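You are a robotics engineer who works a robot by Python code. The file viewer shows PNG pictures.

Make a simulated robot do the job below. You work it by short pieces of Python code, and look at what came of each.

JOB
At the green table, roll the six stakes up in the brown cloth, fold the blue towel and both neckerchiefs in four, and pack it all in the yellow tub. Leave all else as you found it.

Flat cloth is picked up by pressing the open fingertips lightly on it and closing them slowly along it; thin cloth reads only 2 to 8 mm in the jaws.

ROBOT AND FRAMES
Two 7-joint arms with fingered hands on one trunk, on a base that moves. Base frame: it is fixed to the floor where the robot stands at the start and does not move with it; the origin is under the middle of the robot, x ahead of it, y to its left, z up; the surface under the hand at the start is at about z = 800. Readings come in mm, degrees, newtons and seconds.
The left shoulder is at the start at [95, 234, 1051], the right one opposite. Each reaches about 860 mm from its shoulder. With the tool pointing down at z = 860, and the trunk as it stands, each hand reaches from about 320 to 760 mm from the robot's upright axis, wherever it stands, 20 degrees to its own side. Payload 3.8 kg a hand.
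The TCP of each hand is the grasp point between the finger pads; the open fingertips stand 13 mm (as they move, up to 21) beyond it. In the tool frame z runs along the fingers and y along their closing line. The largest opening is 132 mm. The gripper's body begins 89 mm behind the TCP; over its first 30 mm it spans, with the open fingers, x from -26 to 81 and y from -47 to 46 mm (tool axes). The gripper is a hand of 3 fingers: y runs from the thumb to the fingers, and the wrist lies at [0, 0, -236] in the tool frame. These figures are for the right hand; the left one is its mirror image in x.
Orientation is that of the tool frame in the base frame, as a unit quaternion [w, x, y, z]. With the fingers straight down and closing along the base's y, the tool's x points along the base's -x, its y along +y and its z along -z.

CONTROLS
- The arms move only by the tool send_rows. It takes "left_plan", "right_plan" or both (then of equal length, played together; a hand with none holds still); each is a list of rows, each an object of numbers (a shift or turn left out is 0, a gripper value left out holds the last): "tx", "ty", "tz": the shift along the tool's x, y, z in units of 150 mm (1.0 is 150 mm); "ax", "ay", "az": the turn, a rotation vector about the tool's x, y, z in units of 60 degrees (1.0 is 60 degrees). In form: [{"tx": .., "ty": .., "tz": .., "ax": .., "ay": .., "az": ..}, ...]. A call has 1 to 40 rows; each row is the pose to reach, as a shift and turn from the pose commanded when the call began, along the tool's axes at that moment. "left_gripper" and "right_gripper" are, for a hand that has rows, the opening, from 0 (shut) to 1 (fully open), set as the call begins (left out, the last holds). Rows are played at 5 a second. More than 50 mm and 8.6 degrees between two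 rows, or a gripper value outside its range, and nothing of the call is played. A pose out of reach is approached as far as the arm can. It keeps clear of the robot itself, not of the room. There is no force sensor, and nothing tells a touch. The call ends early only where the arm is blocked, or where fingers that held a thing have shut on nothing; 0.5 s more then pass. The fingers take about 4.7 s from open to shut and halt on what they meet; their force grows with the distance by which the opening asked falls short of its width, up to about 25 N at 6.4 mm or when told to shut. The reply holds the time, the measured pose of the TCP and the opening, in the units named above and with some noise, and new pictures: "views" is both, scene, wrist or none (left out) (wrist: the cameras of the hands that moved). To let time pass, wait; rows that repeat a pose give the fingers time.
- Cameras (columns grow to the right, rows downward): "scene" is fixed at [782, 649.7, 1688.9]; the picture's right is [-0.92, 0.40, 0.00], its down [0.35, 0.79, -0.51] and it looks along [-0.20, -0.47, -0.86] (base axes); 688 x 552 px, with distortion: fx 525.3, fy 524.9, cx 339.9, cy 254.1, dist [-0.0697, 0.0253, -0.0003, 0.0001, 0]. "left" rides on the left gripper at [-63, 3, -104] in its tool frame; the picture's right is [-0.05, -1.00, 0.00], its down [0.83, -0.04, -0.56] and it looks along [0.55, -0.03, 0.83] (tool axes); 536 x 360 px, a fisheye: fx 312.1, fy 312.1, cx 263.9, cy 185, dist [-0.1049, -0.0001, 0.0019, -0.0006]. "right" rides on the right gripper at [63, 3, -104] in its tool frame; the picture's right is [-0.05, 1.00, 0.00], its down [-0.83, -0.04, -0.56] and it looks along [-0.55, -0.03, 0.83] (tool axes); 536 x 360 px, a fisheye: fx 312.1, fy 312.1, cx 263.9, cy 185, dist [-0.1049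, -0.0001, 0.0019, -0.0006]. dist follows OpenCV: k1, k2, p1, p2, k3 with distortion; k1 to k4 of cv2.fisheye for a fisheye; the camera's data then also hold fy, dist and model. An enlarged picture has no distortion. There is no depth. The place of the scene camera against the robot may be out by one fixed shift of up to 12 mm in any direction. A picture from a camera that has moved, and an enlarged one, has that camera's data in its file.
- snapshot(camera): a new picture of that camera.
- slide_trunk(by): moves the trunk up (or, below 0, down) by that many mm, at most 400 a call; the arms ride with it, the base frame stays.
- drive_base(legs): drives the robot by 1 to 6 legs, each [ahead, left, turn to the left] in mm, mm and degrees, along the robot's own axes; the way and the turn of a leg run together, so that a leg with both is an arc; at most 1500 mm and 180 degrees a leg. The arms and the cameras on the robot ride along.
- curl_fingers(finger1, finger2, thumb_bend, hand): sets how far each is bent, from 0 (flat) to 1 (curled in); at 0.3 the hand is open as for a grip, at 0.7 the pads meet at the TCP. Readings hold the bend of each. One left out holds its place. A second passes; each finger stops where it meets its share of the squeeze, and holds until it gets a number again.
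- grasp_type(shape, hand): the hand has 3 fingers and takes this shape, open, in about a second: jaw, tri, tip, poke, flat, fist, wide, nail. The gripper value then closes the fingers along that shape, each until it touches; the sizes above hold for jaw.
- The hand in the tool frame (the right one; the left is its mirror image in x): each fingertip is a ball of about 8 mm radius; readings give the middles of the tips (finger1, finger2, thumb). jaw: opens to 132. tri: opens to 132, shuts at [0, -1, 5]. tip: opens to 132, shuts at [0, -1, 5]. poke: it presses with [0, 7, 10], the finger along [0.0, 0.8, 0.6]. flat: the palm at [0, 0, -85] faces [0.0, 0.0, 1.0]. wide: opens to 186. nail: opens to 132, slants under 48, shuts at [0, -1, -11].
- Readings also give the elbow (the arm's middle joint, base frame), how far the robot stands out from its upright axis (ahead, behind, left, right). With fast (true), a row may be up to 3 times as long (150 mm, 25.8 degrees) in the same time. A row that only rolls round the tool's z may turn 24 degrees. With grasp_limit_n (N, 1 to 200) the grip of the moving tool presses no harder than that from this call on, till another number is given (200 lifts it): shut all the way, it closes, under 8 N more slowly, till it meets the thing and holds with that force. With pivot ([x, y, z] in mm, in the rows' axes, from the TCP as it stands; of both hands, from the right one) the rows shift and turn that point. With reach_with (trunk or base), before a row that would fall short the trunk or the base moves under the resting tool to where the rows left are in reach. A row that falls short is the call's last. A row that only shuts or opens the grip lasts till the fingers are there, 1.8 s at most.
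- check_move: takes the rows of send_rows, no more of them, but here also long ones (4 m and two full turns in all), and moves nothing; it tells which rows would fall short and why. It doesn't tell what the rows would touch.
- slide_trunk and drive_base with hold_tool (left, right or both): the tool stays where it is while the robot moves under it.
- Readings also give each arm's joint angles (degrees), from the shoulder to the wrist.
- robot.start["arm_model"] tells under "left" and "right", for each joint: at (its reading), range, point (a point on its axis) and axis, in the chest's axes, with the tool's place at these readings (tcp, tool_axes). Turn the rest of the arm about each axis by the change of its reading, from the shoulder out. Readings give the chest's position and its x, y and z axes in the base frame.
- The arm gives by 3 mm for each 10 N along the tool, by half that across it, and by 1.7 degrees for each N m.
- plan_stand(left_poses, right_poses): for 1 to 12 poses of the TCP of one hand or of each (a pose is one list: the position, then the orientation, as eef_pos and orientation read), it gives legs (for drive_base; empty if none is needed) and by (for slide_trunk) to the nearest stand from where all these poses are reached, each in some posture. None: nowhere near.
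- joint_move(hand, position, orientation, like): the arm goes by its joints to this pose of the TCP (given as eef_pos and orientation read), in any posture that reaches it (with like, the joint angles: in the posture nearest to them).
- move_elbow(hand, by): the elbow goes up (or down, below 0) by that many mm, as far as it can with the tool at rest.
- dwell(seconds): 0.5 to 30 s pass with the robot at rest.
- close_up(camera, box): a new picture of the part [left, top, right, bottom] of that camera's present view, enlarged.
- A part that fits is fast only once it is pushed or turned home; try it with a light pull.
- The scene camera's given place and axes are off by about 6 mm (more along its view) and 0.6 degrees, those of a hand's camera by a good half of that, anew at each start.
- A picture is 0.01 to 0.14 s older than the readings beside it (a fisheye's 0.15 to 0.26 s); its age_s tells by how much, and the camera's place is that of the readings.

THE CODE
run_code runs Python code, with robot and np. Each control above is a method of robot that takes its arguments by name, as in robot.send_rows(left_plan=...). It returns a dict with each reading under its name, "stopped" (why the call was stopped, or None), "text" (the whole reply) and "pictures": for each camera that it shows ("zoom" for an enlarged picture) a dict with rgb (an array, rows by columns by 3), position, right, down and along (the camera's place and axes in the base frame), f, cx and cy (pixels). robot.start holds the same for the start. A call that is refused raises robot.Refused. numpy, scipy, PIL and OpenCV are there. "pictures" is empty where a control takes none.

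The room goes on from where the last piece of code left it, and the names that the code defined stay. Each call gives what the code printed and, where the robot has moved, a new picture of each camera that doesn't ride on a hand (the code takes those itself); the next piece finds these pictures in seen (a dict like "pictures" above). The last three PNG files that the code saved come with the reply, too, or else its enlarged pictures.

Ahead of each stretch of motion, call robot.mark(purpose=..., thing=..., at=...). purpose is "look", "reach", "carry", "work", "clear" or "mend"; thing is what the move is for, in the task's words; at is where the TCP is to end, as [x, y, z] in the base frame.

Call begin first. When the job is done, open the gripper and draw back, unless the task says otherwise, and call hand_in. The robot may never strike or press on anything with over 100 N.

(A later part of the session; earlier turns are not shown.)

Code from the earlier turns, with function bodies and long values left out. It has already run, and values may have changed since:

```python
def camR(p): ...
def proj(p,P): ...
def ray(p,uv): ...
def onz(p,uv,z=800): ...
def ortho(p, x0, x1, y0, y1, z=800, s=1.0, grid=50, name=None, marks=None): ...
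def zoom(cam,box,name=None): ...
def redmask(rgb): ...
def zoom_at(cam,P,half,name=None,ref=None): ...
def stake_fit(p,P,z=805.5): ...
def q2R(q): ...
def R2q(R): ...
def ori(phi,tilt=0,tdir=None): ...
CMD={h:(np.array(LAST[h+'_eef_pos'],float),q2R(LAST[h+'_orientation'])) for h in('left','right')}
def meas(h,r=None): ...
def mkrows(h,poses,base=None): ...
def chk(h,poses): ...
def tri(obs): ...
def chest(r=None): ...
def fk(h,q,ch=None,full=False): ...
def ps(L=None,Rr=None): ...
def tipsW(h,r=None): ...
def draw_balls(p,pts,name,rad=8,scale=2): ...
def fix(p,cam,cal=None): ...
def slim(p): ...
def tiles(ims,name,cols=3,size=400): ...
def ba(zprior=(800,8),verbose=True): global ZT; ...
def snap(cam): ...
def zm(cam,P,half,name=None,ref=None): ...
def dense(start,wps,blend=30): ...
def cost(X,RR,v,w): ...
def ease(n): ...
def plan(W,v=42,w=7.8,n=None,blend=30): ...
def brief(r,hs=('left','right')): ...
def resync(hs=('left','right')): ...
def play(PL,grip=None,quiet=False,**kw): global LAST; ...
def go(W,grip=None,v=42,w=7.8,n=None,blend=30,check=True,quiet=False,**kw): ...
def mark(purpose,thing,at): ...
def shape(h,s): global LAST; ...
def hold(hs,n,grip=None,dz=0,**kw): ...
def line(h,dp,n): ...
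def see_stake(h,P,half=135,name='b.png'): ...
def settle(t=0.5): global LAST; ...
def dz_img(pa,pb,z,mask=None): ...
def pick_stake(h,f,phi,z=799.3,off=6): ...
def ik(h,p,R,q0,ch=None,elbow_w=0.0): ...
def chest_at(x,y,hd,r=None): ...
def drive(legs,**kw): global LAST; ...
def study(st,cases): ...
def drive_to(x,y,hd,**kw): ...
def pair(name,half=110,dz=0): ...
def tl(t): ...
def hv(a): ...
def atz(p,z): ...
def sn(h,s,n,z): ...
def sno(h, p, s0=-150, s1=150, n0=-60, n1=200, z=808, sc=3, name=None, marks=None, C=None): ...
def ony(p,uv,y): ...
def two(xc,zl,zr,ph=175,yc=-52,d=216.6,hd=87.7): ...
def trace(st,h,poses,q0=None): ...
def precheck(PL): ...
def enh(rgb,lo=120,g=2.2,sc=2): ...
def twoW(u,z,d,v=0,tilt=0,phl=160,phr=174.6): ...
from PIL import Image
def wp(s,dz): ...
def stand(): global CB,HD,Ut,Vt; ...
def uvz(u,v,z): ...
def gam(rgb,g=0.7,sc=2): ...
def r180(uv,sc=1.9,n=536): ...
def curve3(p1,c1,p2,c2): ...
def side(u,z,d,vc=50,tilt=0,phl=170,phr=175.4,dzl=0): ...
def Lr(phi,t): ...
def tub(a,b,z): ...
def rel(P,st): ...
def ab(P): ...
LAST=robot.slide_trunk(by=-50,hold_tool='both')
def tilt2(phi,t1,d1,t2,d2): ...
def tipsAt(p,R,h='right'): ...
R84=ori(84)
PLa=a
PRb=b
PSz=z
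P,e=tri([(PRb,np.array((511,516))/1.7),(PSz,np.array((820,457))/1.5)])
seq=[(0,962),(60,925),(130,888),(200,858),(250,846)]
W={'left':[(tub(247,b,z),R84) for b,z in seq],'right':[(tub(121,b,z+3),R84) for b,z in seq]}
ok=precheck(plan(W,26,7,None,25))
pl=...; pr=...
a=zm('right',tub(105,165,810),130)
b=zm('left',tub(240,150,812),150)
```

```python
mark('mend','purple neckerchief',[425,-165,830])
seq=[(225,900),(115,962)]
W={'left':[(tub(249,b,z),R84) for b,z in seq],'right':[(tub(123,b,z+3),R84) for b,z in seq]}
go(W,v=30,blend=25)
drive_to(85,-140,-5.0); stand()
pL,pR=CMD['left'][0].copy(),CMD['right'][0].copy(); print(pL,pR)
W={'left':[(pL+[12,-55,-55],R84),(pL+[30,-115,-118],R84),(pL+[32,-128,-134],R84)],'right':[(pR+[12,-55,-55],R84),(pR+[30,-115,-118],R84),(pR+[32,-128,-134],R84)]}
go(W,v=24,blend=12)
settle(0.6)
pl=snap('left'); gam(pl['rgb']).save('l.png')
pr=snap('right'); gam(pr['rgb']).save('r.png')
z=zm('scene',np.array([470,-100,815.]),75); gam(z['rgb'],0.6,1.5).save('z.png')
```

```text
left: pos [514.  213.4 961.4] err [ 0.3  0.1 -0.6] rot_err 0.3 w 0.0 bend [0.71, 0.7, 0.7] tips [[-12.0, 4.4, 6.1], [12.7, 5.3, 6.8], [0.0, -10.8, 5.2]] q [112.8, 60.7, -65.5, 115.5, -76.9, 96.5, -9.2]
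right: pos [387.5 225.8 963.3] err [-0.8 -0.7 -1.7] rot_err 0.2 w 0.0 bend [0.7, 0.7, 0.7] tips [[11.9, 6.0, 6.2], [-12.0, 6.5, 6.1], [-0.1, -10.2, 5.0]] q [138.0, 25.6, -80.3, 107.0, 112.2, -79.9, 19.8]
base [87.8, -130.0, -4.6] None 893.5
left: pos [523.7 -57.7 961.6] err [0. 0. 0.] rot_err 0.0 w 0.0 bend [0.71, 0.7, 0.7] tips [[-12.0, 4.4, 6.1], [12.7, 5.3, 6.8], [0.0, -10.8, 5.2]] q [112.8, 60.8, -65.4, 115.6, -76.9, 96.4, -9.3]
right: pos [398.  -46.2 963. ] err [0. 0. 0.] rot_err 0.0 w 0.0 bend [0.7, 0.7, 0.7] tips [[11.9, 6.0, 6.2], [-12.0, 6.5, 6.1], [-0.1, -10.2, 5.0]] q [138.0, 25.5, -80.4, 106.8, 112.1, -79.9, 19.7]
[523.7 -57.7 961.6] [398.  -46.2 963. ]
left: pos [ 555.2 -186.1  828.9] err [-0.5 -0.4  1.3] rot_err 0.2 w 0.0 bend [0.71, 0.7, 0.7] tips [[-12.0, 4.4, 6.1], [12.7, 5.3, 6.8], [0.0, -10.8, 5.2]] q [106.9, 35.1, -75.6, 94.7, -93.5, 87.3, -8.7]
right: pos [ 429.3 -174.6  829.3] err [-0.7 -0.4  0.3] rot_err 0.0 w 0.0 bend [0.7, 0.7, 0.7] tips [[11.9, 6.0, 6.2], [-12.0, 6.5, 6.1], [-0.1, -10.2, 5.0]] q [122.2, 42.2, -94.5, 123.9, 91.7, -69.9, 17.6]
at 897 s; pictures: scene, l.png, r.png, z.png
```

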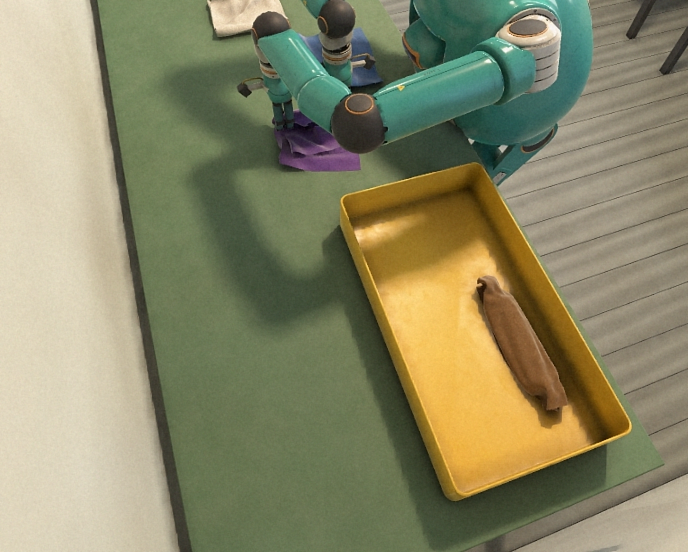

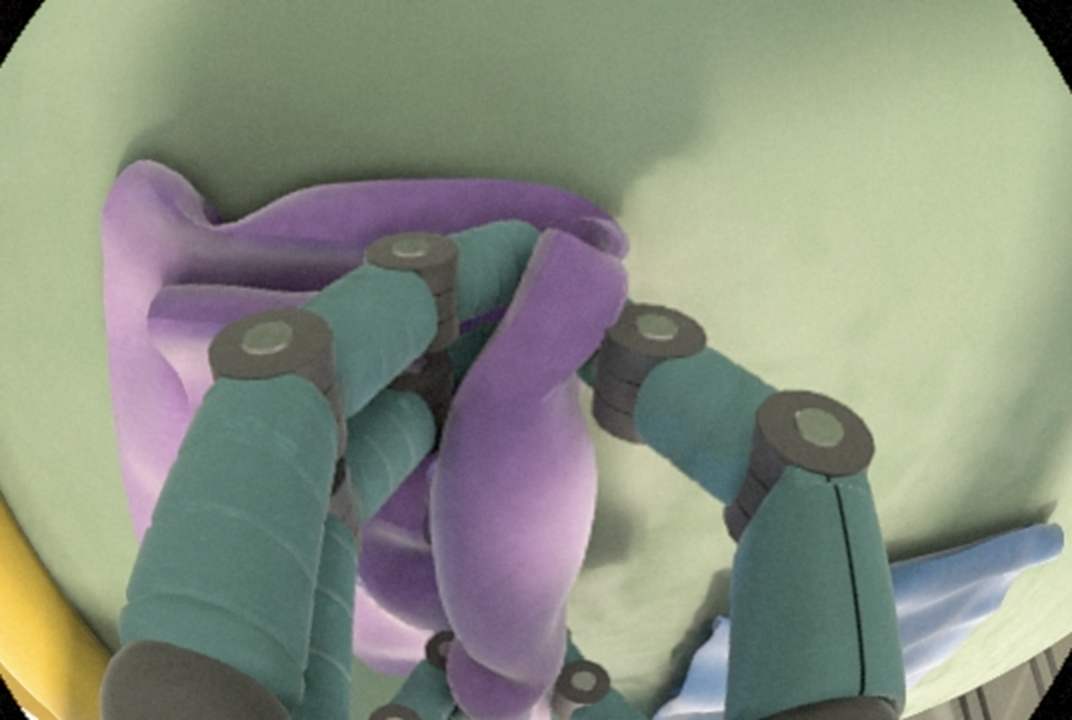

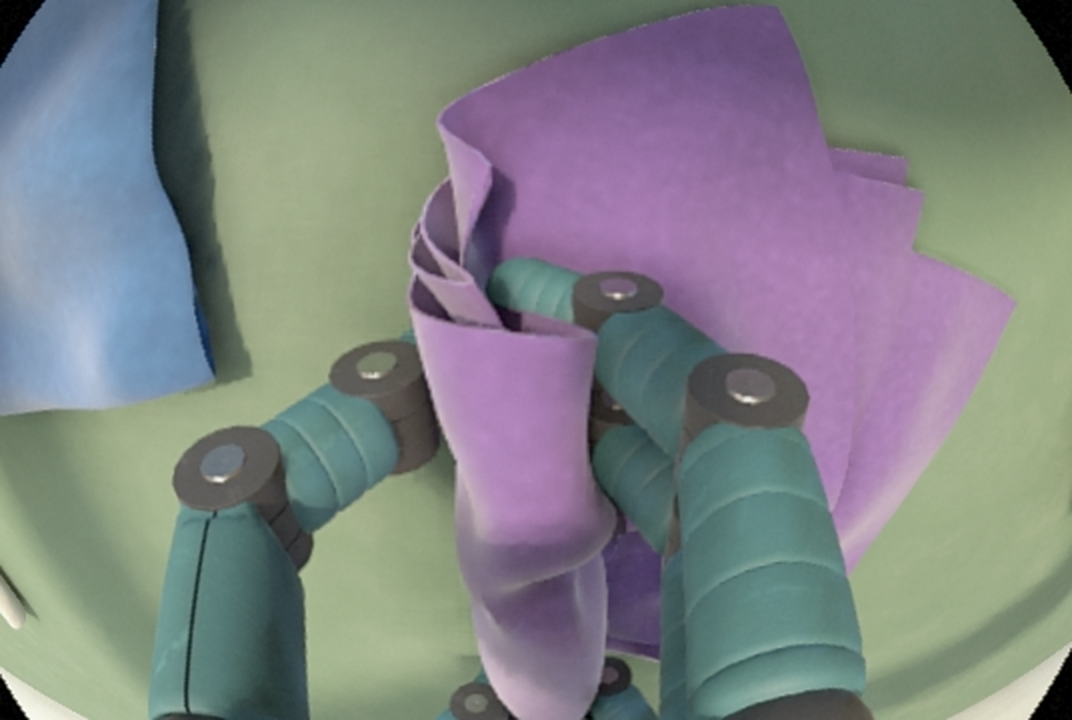

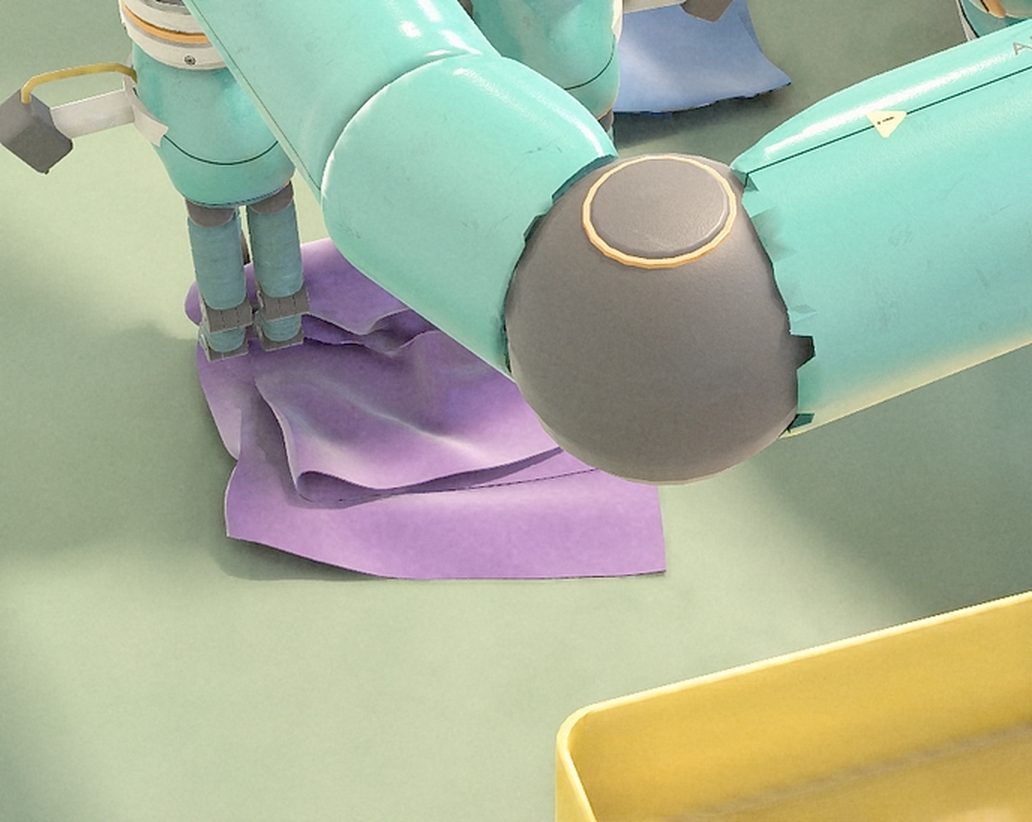

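```python
import inspect
ps=snap('scene'); pl=snap('left'); pr=snap('right')
gam(ps['rgb'],0.8,1.6).save('a.png')
W=Image.new('RGB',(1072*1,720*2)); W.paste(gam(pl['rgb'],0.7,2),(0,0)); W.paste(gam(pr['rgb'],0.7,2),(0,720)); W.save('b.png')
z=zm('scene',[470,-150,805],130)
ortho(z,180,760,-420,200,805,1.6,50,'c.png')
print(CMD['left'][0],CMD['right'][0], LAST['robot x, y, heading'])
print(LAST.keys())
```

```text
[ 555.7 -185.7  827.6] [ 430.  -174.2  829. ] [87.8, -130.3, -4.6]
dict_keys(['stopped', 'text', 'clock', 'left_eef_pos', 'left_orientation', 'left_width', 'left_shape', 'left_bend', 'left_fingertips', 'left_joint angles', 'left_elbow', 'right_eef_pos', 'right_orientation', 'right_width', 'right_shape', 'right_bend', 'right_fingertips', 'right_joint angles', 'right_elbow', 'trunk travel left (down, up)', 'robot x, y, heading', 'stands out', 'chest position', 'chest axes', 'pictures'])
at 897 s; pictures: a.png, b.png, c.png
```

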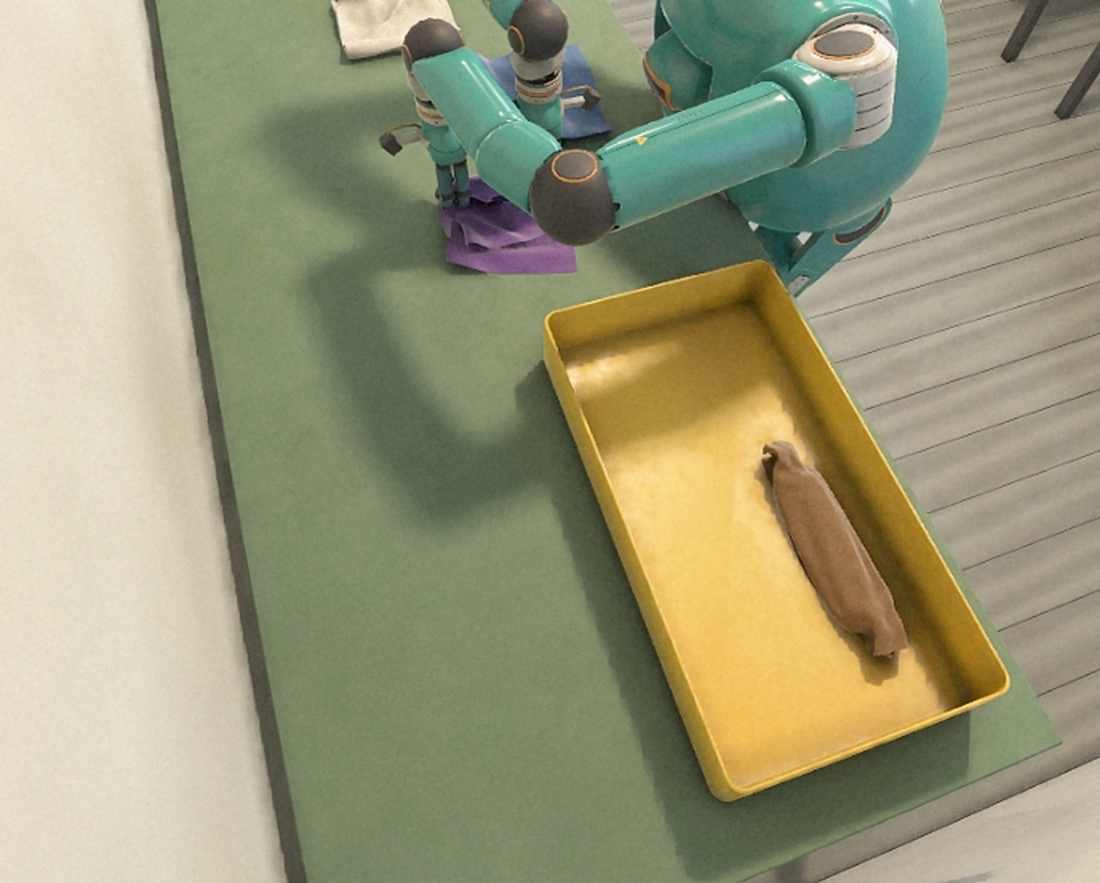

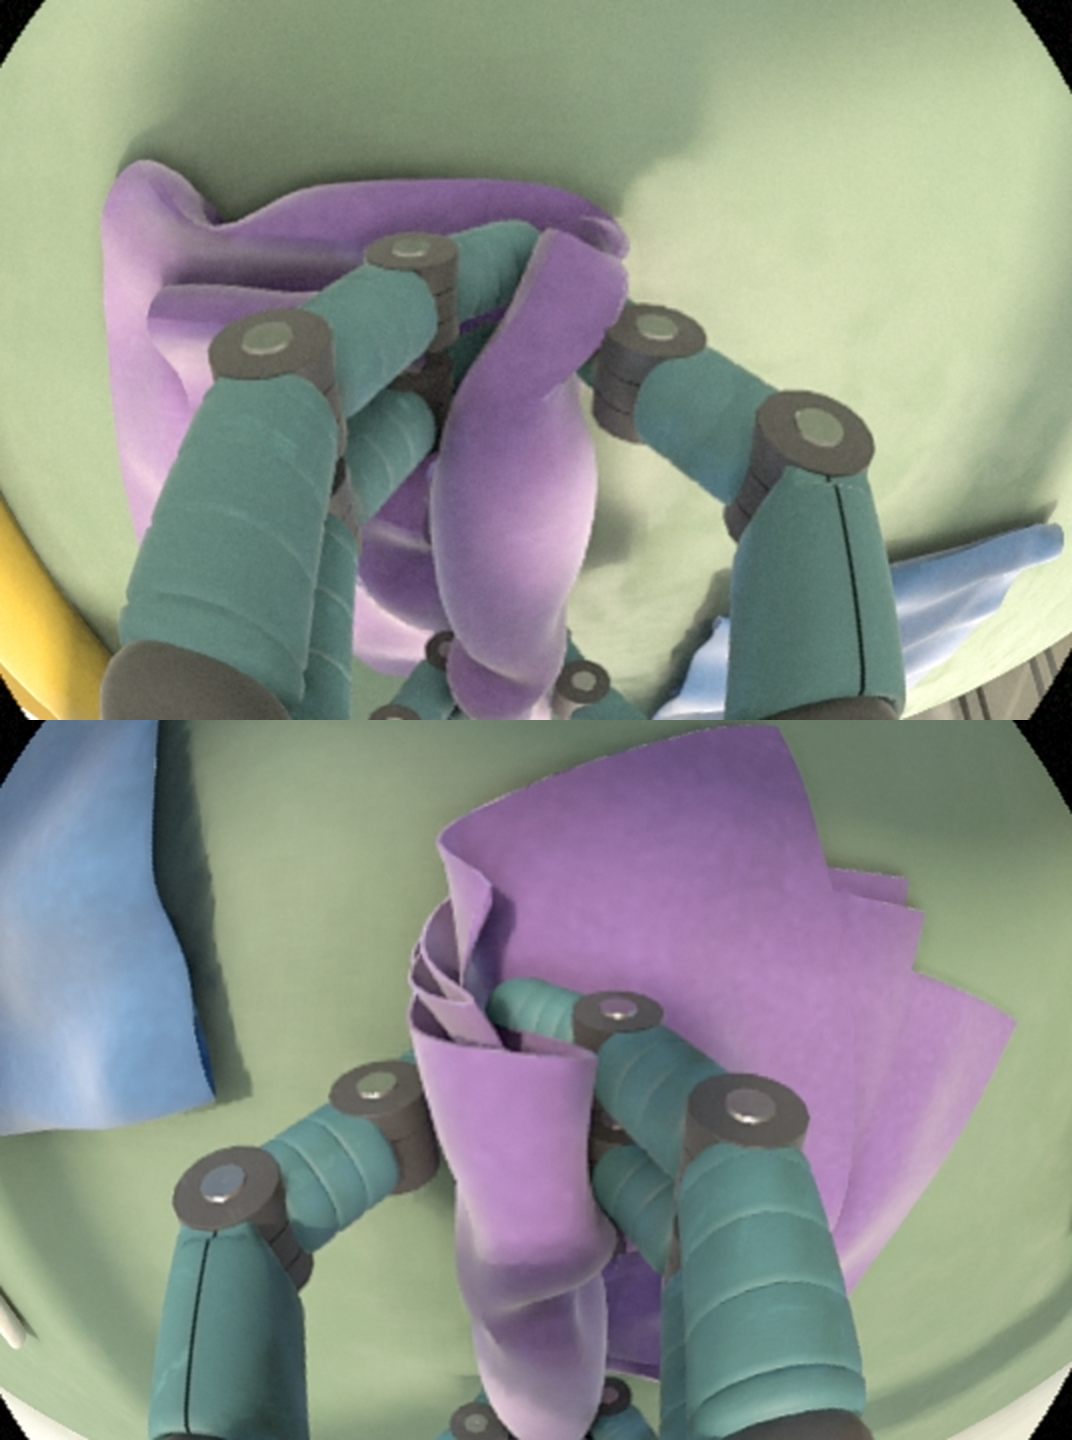

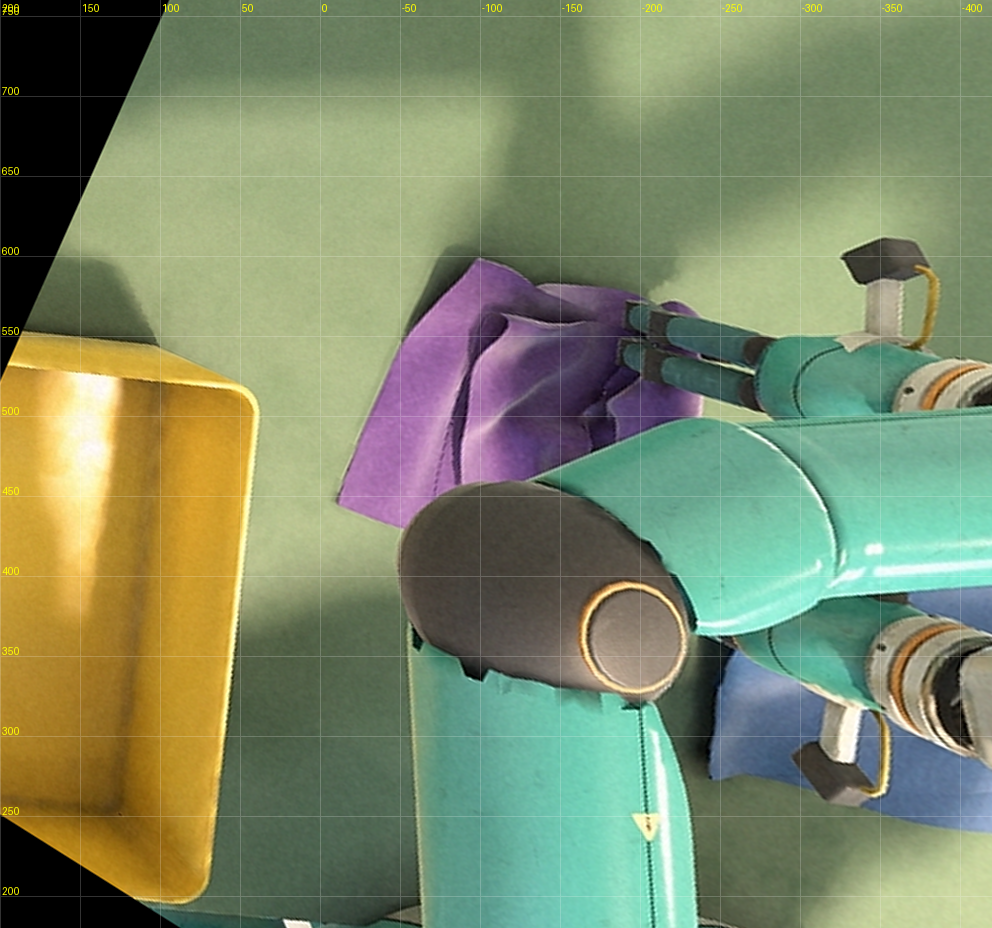

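```python
import linecache
ks=[k for k in linecache.cache if k.startswith('<') or 'piece' in k or 'code' in k]
print(len(ks),ks[:5],ks[-5:])
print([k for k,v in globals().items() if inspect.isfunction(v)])
for nm,uv in dict(L4=(778,8),L4b=(828,147),L3=(922,192),L2=(1015,302),L1=(905,157),L2n=(913,250),L2e=(850,570),L3e=(848,500),L4n=(440,115)).items():
    print(nm,np.round(onz(pr,[np.array(uv)/2],802)[0]))
```

```text
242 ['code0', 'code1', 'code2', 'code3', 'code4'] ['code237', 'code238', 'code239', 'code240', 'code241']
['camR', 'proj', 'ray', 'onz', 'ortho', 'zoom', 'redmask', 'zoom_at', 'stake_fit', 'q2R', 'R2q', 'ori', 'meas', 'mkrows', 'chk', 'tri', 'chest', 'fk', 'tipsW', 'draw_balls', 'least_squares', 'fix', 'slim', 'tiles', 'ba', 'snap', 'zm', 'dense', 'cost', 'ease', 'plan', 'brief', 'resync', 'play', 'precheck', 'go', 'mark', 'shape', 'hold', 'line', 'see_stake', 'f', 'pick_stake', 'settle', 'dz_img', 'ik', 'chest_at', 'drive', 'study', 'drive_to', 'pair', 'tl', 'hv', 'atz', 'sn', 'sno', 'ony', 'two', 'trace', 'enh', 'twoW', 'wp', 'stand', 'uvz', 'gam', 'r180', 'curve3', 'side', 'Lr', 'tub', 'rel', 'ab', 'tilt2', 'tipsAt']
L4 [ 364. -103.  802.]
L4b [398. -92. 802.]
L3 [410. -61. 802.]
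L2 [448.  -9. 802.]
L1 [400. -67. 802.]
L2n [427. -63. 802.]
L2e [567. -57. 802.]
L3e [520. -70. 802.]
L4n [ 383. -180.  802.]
at 897 s; pictures: none, as the robot has not moved
```

```python
out=''
for i in range(160,212):
    s=''.join(linecache.cache['code%d'%i][2])
    if ('go(' in s or 'hold(' in s or 'play(' in s) and ('purple' in s or i>=190):
        L=[l for l in s.splitlines() if not any(w in l for w in ('.save(','ortho(','snap(','Image.new','precheck','ims'))]
        out+='##### %d\n'%i+'\n'.join(L)+'\n'
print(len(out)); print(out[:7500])
```

```text
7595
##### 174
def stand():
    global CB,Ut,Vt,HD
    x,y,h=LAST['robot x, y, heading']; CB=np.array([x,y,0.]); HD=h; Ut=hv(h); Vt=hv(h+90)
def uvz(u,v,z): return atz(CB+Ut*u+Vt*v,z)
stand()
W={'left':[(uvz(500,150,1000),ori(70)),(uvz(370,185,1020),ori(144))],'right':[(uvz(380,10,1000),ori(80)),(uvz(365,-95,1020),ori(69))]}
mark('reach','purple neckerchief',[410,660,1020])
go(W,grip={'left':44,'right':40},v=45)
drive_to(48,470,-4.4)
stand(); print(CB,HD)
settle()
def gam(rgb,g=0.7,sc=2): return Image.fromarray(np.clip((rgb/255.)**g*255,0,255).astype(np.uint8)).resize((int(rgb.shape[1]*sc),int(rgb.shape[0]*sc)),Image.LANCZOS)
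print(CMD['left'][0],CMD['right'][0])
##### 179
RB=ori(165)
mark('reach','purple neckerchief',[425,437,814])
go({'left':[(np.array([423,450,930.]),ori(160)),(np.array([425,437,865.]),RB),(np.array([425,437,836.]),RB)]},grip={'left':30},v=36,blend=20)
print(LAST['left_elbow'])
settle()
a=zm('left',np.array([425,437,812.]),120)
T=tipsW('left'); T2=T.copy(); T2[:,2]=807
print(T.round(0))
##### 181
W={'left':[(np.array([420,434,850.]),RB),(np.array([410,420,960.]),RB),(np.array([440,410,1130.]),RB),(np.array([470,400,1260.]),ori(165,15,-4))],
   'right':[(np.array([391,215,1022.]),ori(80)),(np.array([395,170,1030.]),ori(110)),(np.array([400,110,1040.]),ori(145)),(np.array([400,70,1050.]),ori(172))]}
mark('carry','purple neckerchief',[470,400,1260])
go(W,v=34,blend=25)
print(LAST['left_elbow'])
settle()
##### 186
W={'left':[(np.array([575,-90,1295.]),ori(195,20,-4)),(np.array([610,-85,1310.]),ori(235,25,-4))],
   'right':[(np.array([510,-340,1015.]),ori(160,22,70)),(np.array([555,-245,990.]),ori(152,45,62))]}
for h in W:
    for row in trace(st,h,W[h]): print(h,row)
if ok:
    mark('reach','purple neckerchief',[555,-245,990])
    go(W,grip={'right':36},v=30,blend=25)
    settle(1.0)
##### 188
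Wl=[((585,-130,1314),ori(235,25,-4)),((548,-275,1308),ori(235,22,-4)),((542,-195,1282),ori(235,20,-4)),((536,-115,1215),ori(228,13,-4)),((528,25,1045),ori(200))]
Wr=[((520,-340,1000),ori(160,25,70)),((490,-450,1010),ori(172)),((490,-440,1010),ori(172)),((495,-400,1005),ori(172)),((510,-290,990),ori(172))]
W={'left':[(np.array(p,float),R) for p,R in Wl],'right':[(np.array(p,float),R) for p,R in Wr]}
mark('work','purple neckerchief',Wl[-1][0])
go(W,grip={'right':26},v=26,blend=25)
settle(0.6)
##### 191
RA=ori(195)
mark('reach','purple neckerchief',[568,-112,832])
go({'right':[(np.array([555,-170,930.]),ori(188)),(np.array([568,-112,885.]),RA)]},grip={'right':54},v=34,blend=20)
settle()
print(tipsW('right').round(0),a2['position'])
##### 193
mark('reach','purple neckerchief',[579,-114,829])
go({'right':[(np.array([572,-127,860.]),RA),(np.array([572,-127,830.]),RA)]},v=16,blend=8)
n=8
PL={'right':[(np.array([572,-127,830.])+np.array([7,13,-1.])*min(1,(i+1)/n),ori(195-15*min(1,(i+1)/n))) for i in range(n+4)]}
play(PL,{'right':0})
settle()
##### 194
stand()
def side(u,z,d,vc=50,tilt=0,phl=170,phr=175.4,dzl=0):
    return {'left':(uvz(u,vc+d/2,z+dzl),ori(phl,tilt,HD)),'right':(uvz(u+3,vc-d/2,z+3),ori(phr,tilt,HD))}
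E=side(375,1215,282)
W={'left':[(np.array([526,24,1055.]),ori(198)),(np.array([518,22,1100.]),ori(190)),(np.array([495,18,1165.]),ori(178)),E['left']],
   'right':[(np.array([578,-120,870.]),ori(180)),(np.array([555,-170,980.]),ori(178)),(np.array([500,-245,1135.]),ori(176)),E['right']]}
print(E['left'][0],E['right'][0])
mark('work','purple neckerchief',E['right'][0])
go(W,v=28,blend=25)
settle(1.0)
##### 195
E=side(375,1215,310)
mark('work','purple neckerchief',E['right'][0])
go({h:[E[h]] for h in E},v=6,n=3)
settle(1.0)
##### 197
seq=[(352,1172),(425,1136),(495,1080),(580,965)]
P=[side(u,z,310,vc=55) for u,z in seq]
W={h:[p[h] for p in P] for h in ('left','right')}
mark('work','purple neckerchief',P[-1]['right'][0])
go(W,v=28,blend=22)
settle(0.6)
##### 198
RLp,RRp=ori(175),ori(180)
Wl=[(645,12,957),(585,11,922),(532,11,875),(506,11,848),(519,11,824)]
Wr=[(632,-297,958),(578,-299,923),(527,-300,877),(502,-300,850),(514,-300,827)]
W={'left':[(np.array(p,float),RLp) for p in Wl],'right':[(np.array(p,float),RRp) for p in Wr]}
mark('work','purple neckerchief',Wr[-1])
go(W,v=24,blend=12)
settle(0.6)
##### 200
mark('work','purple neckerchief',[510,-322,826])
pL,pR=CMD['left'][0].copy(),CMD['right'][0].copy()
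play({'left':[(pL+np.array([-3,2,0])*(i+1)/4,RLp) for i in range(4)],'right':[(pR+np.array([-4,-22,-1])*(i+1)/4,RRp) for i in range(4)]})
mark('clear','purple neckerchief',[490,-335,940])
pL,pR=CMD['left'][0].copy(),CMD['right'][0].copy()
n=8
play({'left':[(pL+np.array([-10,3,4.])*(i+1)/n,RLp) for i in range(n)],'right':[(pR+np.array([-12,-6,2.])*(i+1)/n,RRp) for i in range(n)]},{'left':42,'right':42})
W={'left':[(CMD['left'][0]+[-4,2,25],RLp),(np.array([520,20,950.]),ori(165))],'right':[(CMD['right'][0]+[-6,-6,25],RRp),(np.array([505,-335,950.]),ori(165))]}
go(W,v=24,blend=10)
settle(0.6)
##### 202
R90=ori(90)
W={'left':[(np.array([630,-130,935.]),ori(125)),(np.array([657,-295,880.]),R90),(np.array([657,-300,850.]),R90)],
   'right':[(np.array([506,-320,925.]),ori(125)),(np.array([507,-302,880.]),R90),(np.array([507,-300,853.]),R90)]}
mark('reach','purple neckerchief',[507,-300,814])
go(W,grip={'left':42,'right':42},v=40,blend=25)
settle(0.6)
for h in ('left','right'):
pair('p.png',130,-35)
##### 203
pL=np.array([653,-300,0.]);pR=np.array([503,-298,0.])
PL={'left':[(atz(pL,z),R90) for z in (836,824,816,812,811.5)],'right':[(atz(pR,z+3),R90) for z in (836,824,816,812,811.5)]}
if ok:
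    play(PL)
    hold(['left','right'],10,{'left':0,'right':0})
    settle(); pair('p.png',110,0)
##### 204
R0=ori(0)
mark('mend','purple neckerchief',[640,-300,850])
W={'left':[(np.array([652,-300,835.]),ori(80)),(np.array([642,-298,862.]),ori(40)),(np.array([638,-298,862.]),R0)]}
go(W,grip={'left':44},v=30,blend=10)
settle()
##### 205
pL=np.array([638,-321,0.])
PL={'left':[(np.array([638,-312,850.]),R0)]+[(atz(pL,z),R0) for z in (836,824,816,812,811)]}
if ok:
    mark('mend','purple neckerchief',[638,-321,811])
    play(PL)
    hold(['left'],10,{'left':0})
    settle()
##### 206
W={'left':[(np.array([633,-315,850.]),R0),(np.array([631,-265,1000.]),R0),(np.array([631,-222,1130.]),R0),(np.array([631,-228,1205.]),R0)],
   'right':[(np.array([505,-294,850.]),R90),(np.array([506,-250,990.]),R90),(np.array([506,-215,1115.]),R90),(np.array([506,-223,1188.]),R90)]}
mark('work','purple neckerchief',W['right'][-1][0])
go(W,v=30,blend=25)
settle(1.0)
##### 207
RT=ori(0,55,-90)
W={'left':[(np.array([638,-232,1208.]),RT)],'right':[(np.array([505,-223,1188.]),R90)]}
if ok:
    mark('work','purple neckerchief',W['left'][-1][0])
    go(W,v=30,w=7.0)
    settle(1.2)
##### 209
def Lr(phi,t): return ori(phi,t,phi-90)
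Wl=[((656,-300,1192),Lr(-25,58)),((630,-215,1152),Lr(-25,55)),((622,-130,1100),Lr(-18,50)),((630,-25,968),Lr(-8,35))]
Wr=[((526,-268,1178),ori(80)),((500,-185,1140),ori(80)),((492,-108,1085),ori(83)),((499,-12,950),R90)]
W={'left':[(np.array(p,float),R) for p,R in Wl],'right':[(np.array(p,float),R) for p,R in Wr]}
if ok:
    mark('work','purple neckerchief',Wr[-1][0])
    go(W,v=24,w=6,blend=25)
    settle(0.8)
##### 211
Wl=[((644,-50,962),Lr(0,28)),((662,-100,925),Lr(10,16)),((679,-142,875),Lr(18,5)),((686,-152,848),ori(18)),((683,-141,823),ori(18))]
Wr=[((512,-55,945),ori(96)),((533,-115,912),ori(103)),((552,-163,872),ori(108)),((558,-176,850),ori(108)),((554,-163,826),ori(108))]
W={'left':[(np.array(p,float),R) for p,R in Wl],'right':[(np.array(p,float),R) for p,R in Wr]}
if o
at 897 s; pictures: none, as the robot has not moved
```

```python
zs_=zm('scene',np.array([560,-85,815.]),40); gam(zs_['rgb'],0.6,1.5).save('z.png')
al=zm('left',np.array([575,-100,815.]),90); gam(al['rgb'],0.65,1.7).save('a.png')
print(zs_['rgb'].shape, al['rgb'].shape)
print(robot.start['arm_model']['right'])
```

```text
(548, 688, 3) (536, 536, 3)
{'at': [136.34, 74.89, -65.01, 127.92, 124.91, -98.21, -1.27], 'range': [[-66.0, 170.0], [-23.0, 147.0], [-147.0, 147.0], [2.0, 144.0], [-164.0, 164.0], [-115.0, 115.0], [-172.0, 172.0]], 'point': [[20.0, -173.9, 0.0], [34.1, -232.5, 33.6], [69.8, -299.6, 93.5], [159.6, -434.9, 252.9], [167.5, -344.0, 293.1], [157.2, -144.1, 322.3], [184.5, -143.6, 274.5]], 'axis': [[0.0, -0.9553, 0.2955], [0.7235, -0.204, -0.6595], [0.3689, -0.6932, 0.6191], [-0.9023, -0.1071, 0.4176], [-0.0507, 0.9883, 0.144], [0.8675, -0.0279, 0.4966], [0.497, 0.0075, -0.8677]], 'slides': [False, False, False, False, False, False, False], 'tcp': [274.7, -142.3, 117.2], 'tool_axes':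 [[-0.8678, 0.0058, -0.4969], [0.0013, 1.0, 0.0094], [0.497, 0.0075, -0.8677]]}
at 897 s; pictures: z.png, a.png
```

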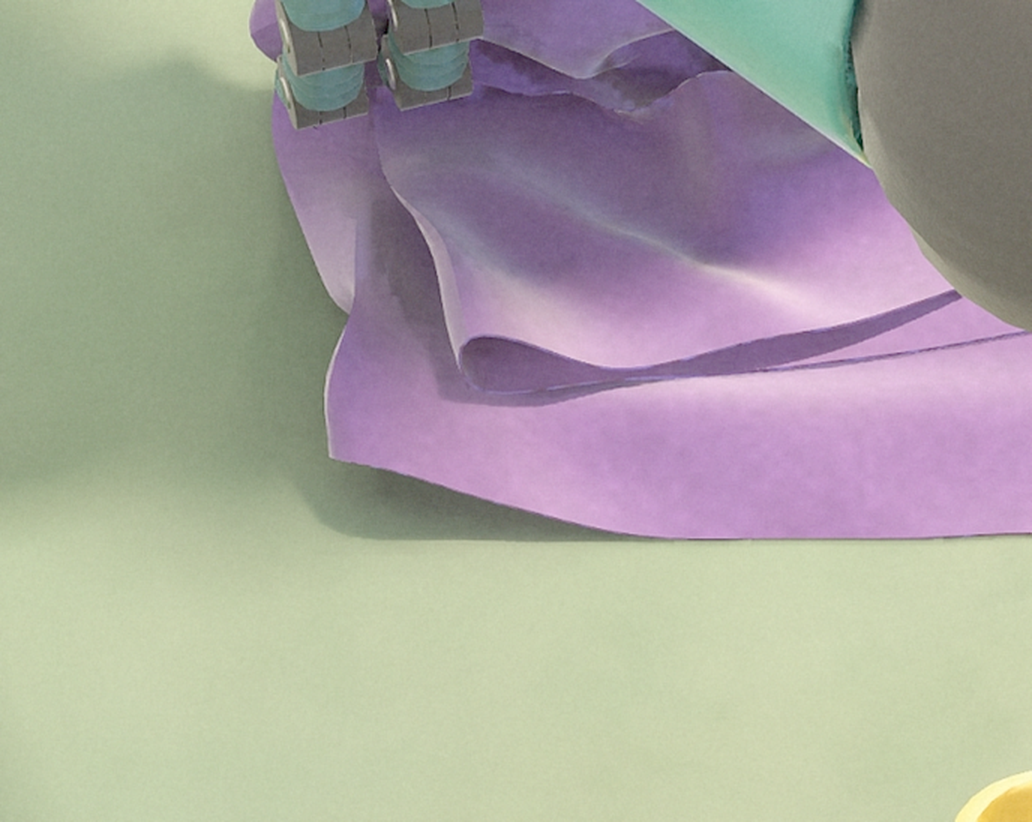

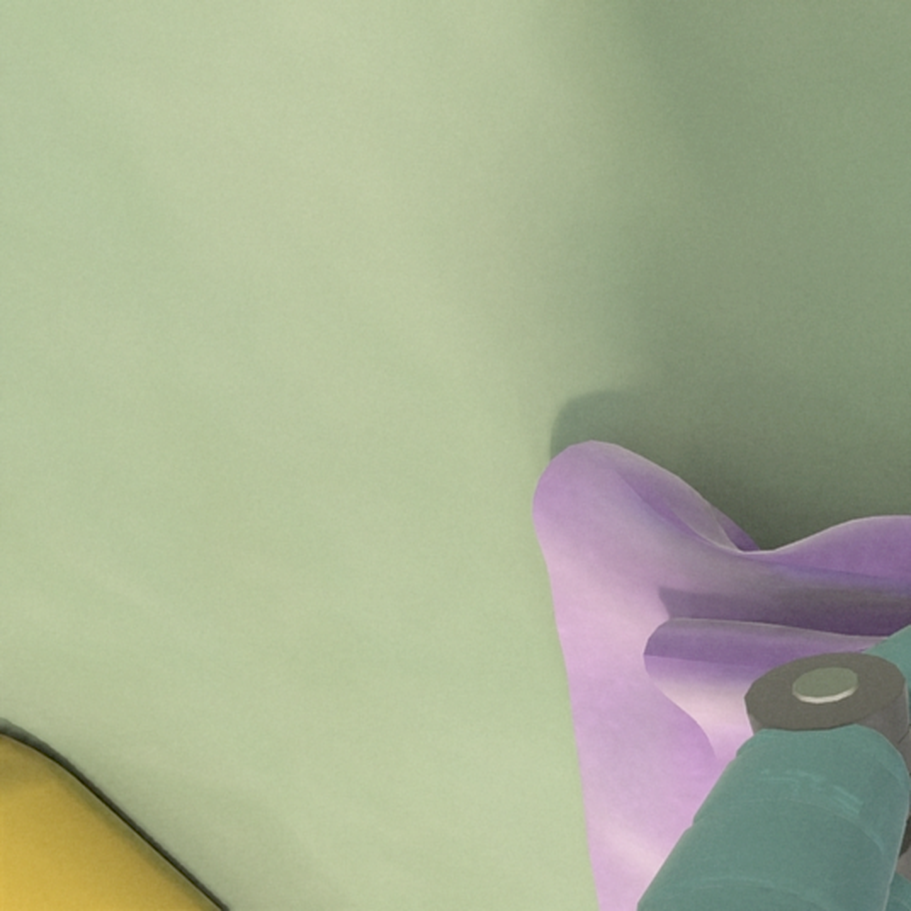

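```python
print(tri([(zs_,[np.array([330,458])/1.5]),(al,[np.array([575,445])/1.7])]))
print(tri([(zs_,[np.array([461,355])/1.5]),(al,[np.array([655,628])/1.7])]))
print(tri([(zs_,[np.array([350,315])/1.5]),(al,[np.array([760,550])/1.7])]))
print(onz(zs_,[np.array([670,538])/1.5,np.array([1020,535])/1.5,np.array([620,382])/1.5,np.array([1020,335])/1.5],803))
st=tuple(LAST['robot x, y, heading']); stand()
print(LAST['left_joint angles'],LAST['right_joint angles'],LAST['trunk travel left (down, up)'])
Wl=[((555,-170,900),ori(84)),((510,-70,910),ori(125)),((471,-42,860),ori(158)),((471,-42,812),ori(158)),((470,-150,1050),ori(165)),((470,-190,1200),ori(172)),((480,-60,1130),ori(172)),((490,70,1000),ori(172))]
Wr=[((430,-170,900),ori(84)),((520,-200,920),ori(125)),((590,-95,870),ori(160)),((590,-95,817),ori(160)),((600,-190,1050),ori(165)),((615,-205,1200),ori(172)),((625,-75,1130),ori(172)),((635,55,1000),ori(172))]
for h,W in (('left',Wl),('right',Wr)):
    for w,row in zip(W,trace(st,h,W)): print(h,w[0],row)
```

```text
(array([598.9, -93.4, 810.9]), [1.0288507681862753, 1.0288507681861092])
(array([566.7, -99.7, 821.5]), [0.008961900407379235, 0.008961900407378143])
(array([ 581.5, -123.5,  817.9]), [1.9377929349346863, 1.9377929349349354])
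[[539.9 -49.9 803. ]
 [471.5 -20.4 803. ]
 [533.3 -94.4 803. ]
 [448.4 -71.4 803. ]]
[106.9, 35.1, -75.6, 94.8, -93.6, 87.2, -8.6] [122.2, 42.2, -94.5, 123.9, 91.8, -69.9, 17.7] [-395.0, 87.0]
left (555, -170, 900) (0, [112, 40, -71, 98, -87, 93, -9], [511, 125, 1120])
left (510, -70, 910) (0, [109, 59, -70, 120, -83, 91, 35], [482, 228, 1137])
left (471, -42, 860) (0, [103, 63, -72, 130, -89, 87, 73], [469, 257, 1114])
left (471, -42, 812) (0, [98, 61, -76, 129, -97, 83, 74], [470, 255, 1086])
left (470, -150, 1050) (0, [128, 46, -63, 108, -67, 101, 84], [489, 140, 1218])
left (470, -190, 1200) (0, [147, 38, -64, 80, -57, 113, 82], [446, 78, 1305])
left (480, -60, 1130) (0, [135, 62, -62, 107, -56, 108, 81], [448, 217, 1257])
left (490, 70, 1000) (0, [117, 88, -67, 127, -67, 95, 64], [374, 343, 1198])
right (430, -170, 900) (0, [129, 45, -88, 124, 102, -75, 15], [445, -460, 1208])
right (520, -200, 920) (0, [124, 49, -85, 109, 104, -82, -45], [441, -486, 1192])
right (590, -95, 870) (0, [121, 26, -86, 78, 100, -82, -88], [472, -367, 1145])
right (590, -95, 817) (0, [117, 24, -88, 77, 96, -77, -88], [474, -364, 1115])
right (600, -190, 1050) (0, [132, 42, -77, 79, 110, -99, -102], [442, -438, 1231])
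right (615, -205, 1200) (0, [150, 35, -85, 48, 119, -113, -127], [407, -377, 1307])
right (625, -75, 1130) (0, [147, 13, -86, 29, 118, -108, -126], [413, -258, 1263])
right (635, 55, 1000) (21, [140, -10, -92, 11, 119, -93, -126], [388, -161, 1175])
at 897 s; pictures: none, as the robot has not moved
```

```python
mark('clear','purple neckerchief',[430,-178,895])
pL,pR=CMD['left'][0].copy(),CMD['right'][0].copy()
n=7
play({'left':[(pL+np.array([0,-4,4.])*(i+1)/n,R84) for i in range(n)],'right':[(pR+np.array([0,-4,4.])*(i+1)/n,R84) for i in range(n)]},{'left':52,'right':52},quiet=True)
RA=ori(158)
W={'left':[(pL+[0,-4,35],R84),(pL+[0,5,72],R84),(np.array([525,-55,905.]),ori(118)),(np.array([474,-38,885.]),ori(152)),(np.array([469,-41,850.]),RA)],
   'right':[(pR+[0,-4,35],R84),(pR+[0,-10,72],R84),(np.array([475,-225,912.]),ori(108)),(np.array([560,-215,915.]),ori(135)),(np.array([606,-165,910.]),ori(152))]}
mark('reach','purple neckerchief',[469,-41,812])
go(W,v=36,blend=20)
settle()
pl=snap('left'); pr=snap('right')
W_=Image.new('RGB',(1072,1440)); W_.paste(gam(pl['rgb'],0.7,2),(0,0)); W_.paste(gam(pr['rgb'],0.7,2),(0,720)); W_.save('b.png')
a=zm('left',np.array([470,-45,803.]),130)
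ortho(a,390,560,-130,20,802,5.5,10,'o.png',marks=tipsW('left'))
```

```text
left: pos [469.3 -41.5 850.2] err [ 0.3 -0.5  0.2] rot_err 0.2 w 51.8 bend [0.54, 0.54, 0.54] tips [[-12.2, 34.0, 5.0], [11.9, 33.8, 4.7], [0.5, -34.9, 3.6]] q [101.3, 62.4, -73.0, 130.7, -91.5, 86.1, 73.9]
right: pos [ 604.9 -165.2  910. ] err [-1.1 -0.2  0. ] rot_err 0.3 w 51.8 bend [0.54, 0.54, 0.54] tips [[11.5, 34.3, 4.9], [-12.4, 33.4, 4.6], [0.6, -34.5, 3.7]] q [122.4, 37.3, -84.7, 83.8, 102.4, -84.4, -84.9]
at 903 s; pictures: scene, b.png, o.png
```

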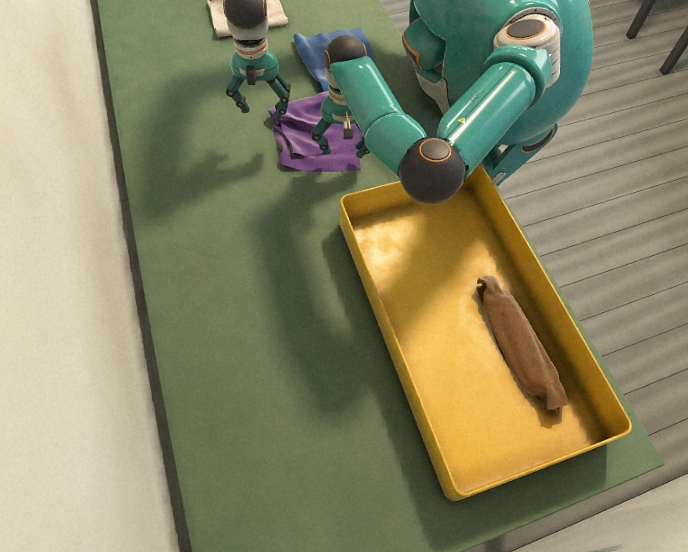

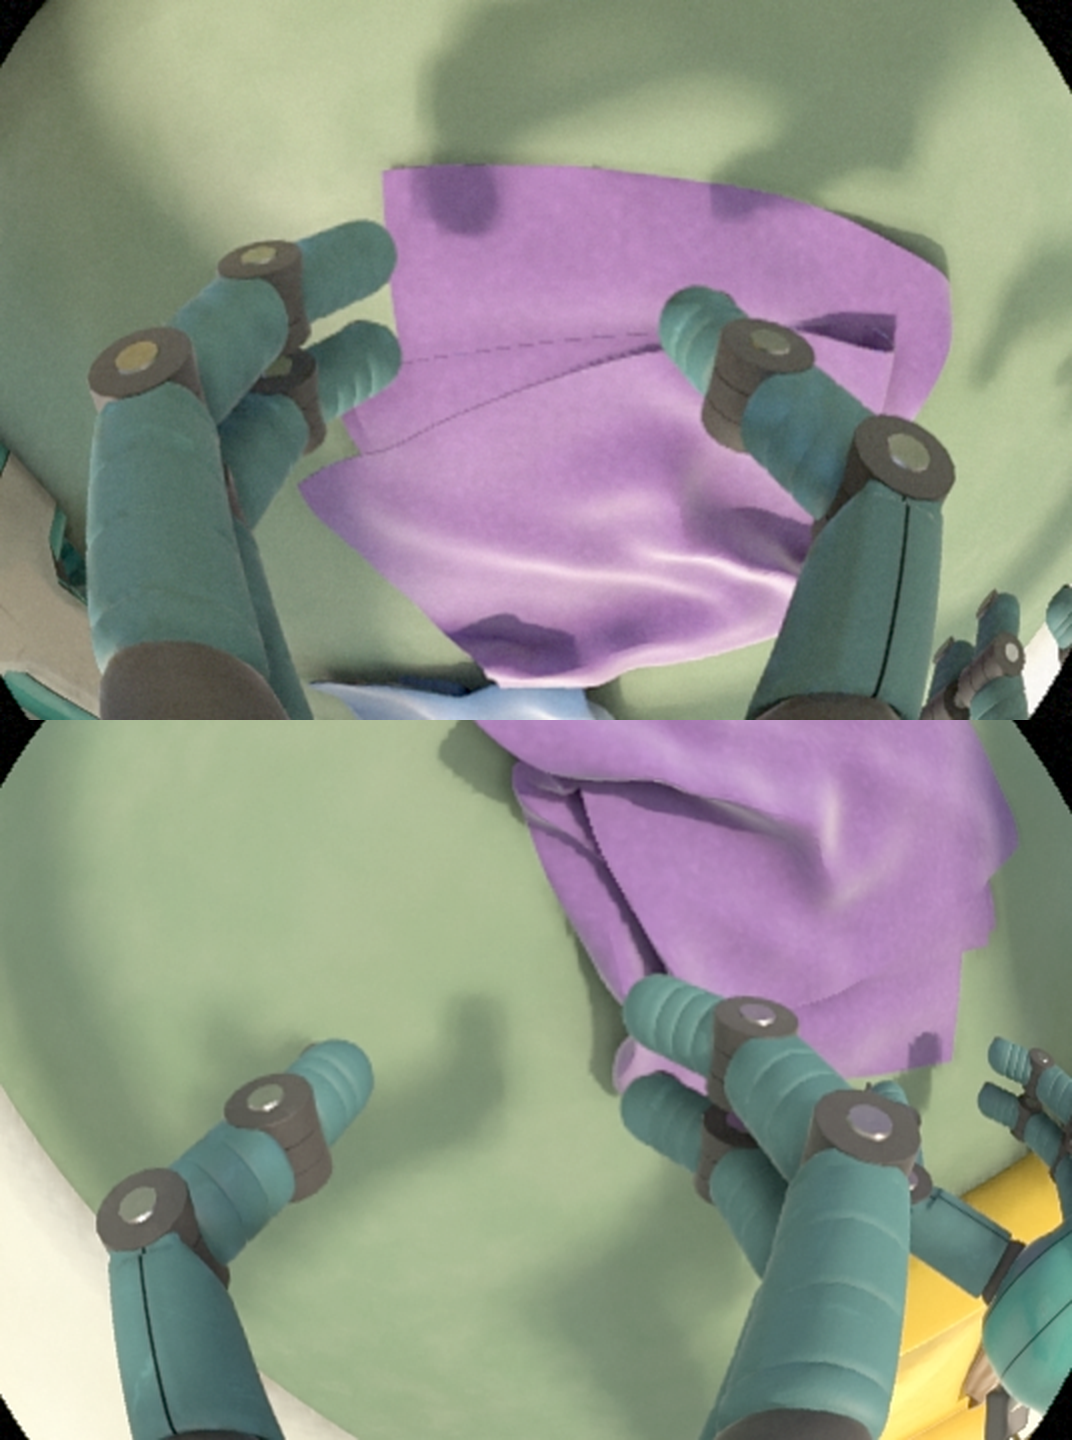

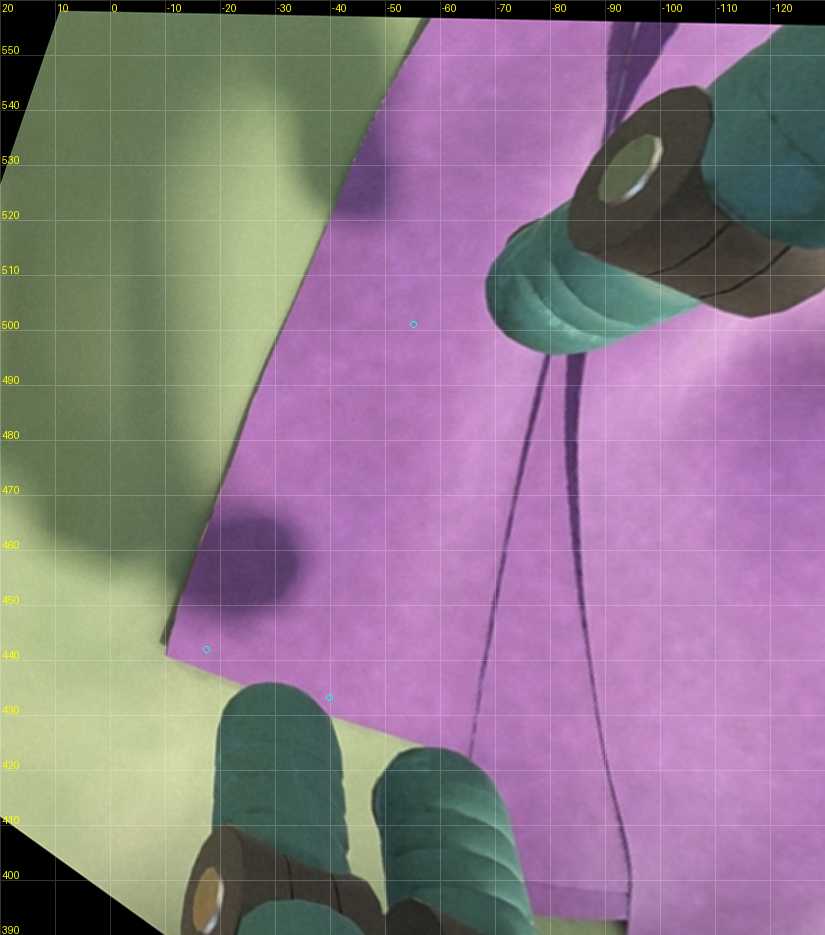

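```python
RA=ori(159)
pL=np.array([464,-42,0.])
play({'left':[(np.array([467,-42,843.]),RA)]+[(atz(pL,z),RA) for z in (833,823,816,812,811.5)]},{'left':35},quiet=True)
hold(['left'],9,{'left':0})
RA2=ori(159,14,-21)
RB=ori(150)
W={'left':[(np.array([463,-41,826.]),RA2)],'right':[(np.array([603,-130,890.]),RB),(np.array([597,-92,862.]),RB)]}
mark('reach','purple neckerchief',[594,-90,818])
go(W,grip={'right':38},v=22,blend=12)
settle()
pair('p.png',130,-15)
a=zm('right',np.array([585,-90,812.]),130); PRa=a
ortho(a,520,640,-150,-30,812,7,10,'o.png',marks=tipsW('right'))
z=zm('scene',np.array([560,-85,825.]),45); gam(z['rgb'],0.6,1.5).save('z.png')
```

```text
left: pos [463.8 -43.1 813. ] err [-0.2 -1.1  1.5] rot_err 0.2 w 0.0 bend [0.71, 0.71, 0.7] tips [[-12.4, 5.0, 4.0], [12.3, 5.4, 5.4], [0.1, -4.8, 3.6]] q [98.6, 61.0, -76.9, 130.9, -97.2, 83.2, 76.1]
left: pos [462.7 -41.6 825.9] err [-0.3 -0.6 -0.1] rot_err 0.1 w 0.0 bend [0.71, 0.71, 0.7] tips [[-12.4, 5.0, 4.0], [12.3, 5.4, 5.4], [0.1, -4.8, 3.6]] q [97.4, 64.4, -76.9, 142.8, -112.6, 82.7, 86.1]
right: pos [596.1 -92.7 861.5] err [-0.9 -0.7 -0.5] rot_err 0.4 w 38.9 bend [0.59, 0.58, 0.58] tips [[12.3, 26.2, 4.7], [-11.8, 28.4, 5.3], [0.0, -28.0, 4.2]] q [121.1, 24.6, -87.1, 75.5, 100.3, -80.5, -79.1]
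at 911 s; pictures: scene, p.png, o.png, z.png
```

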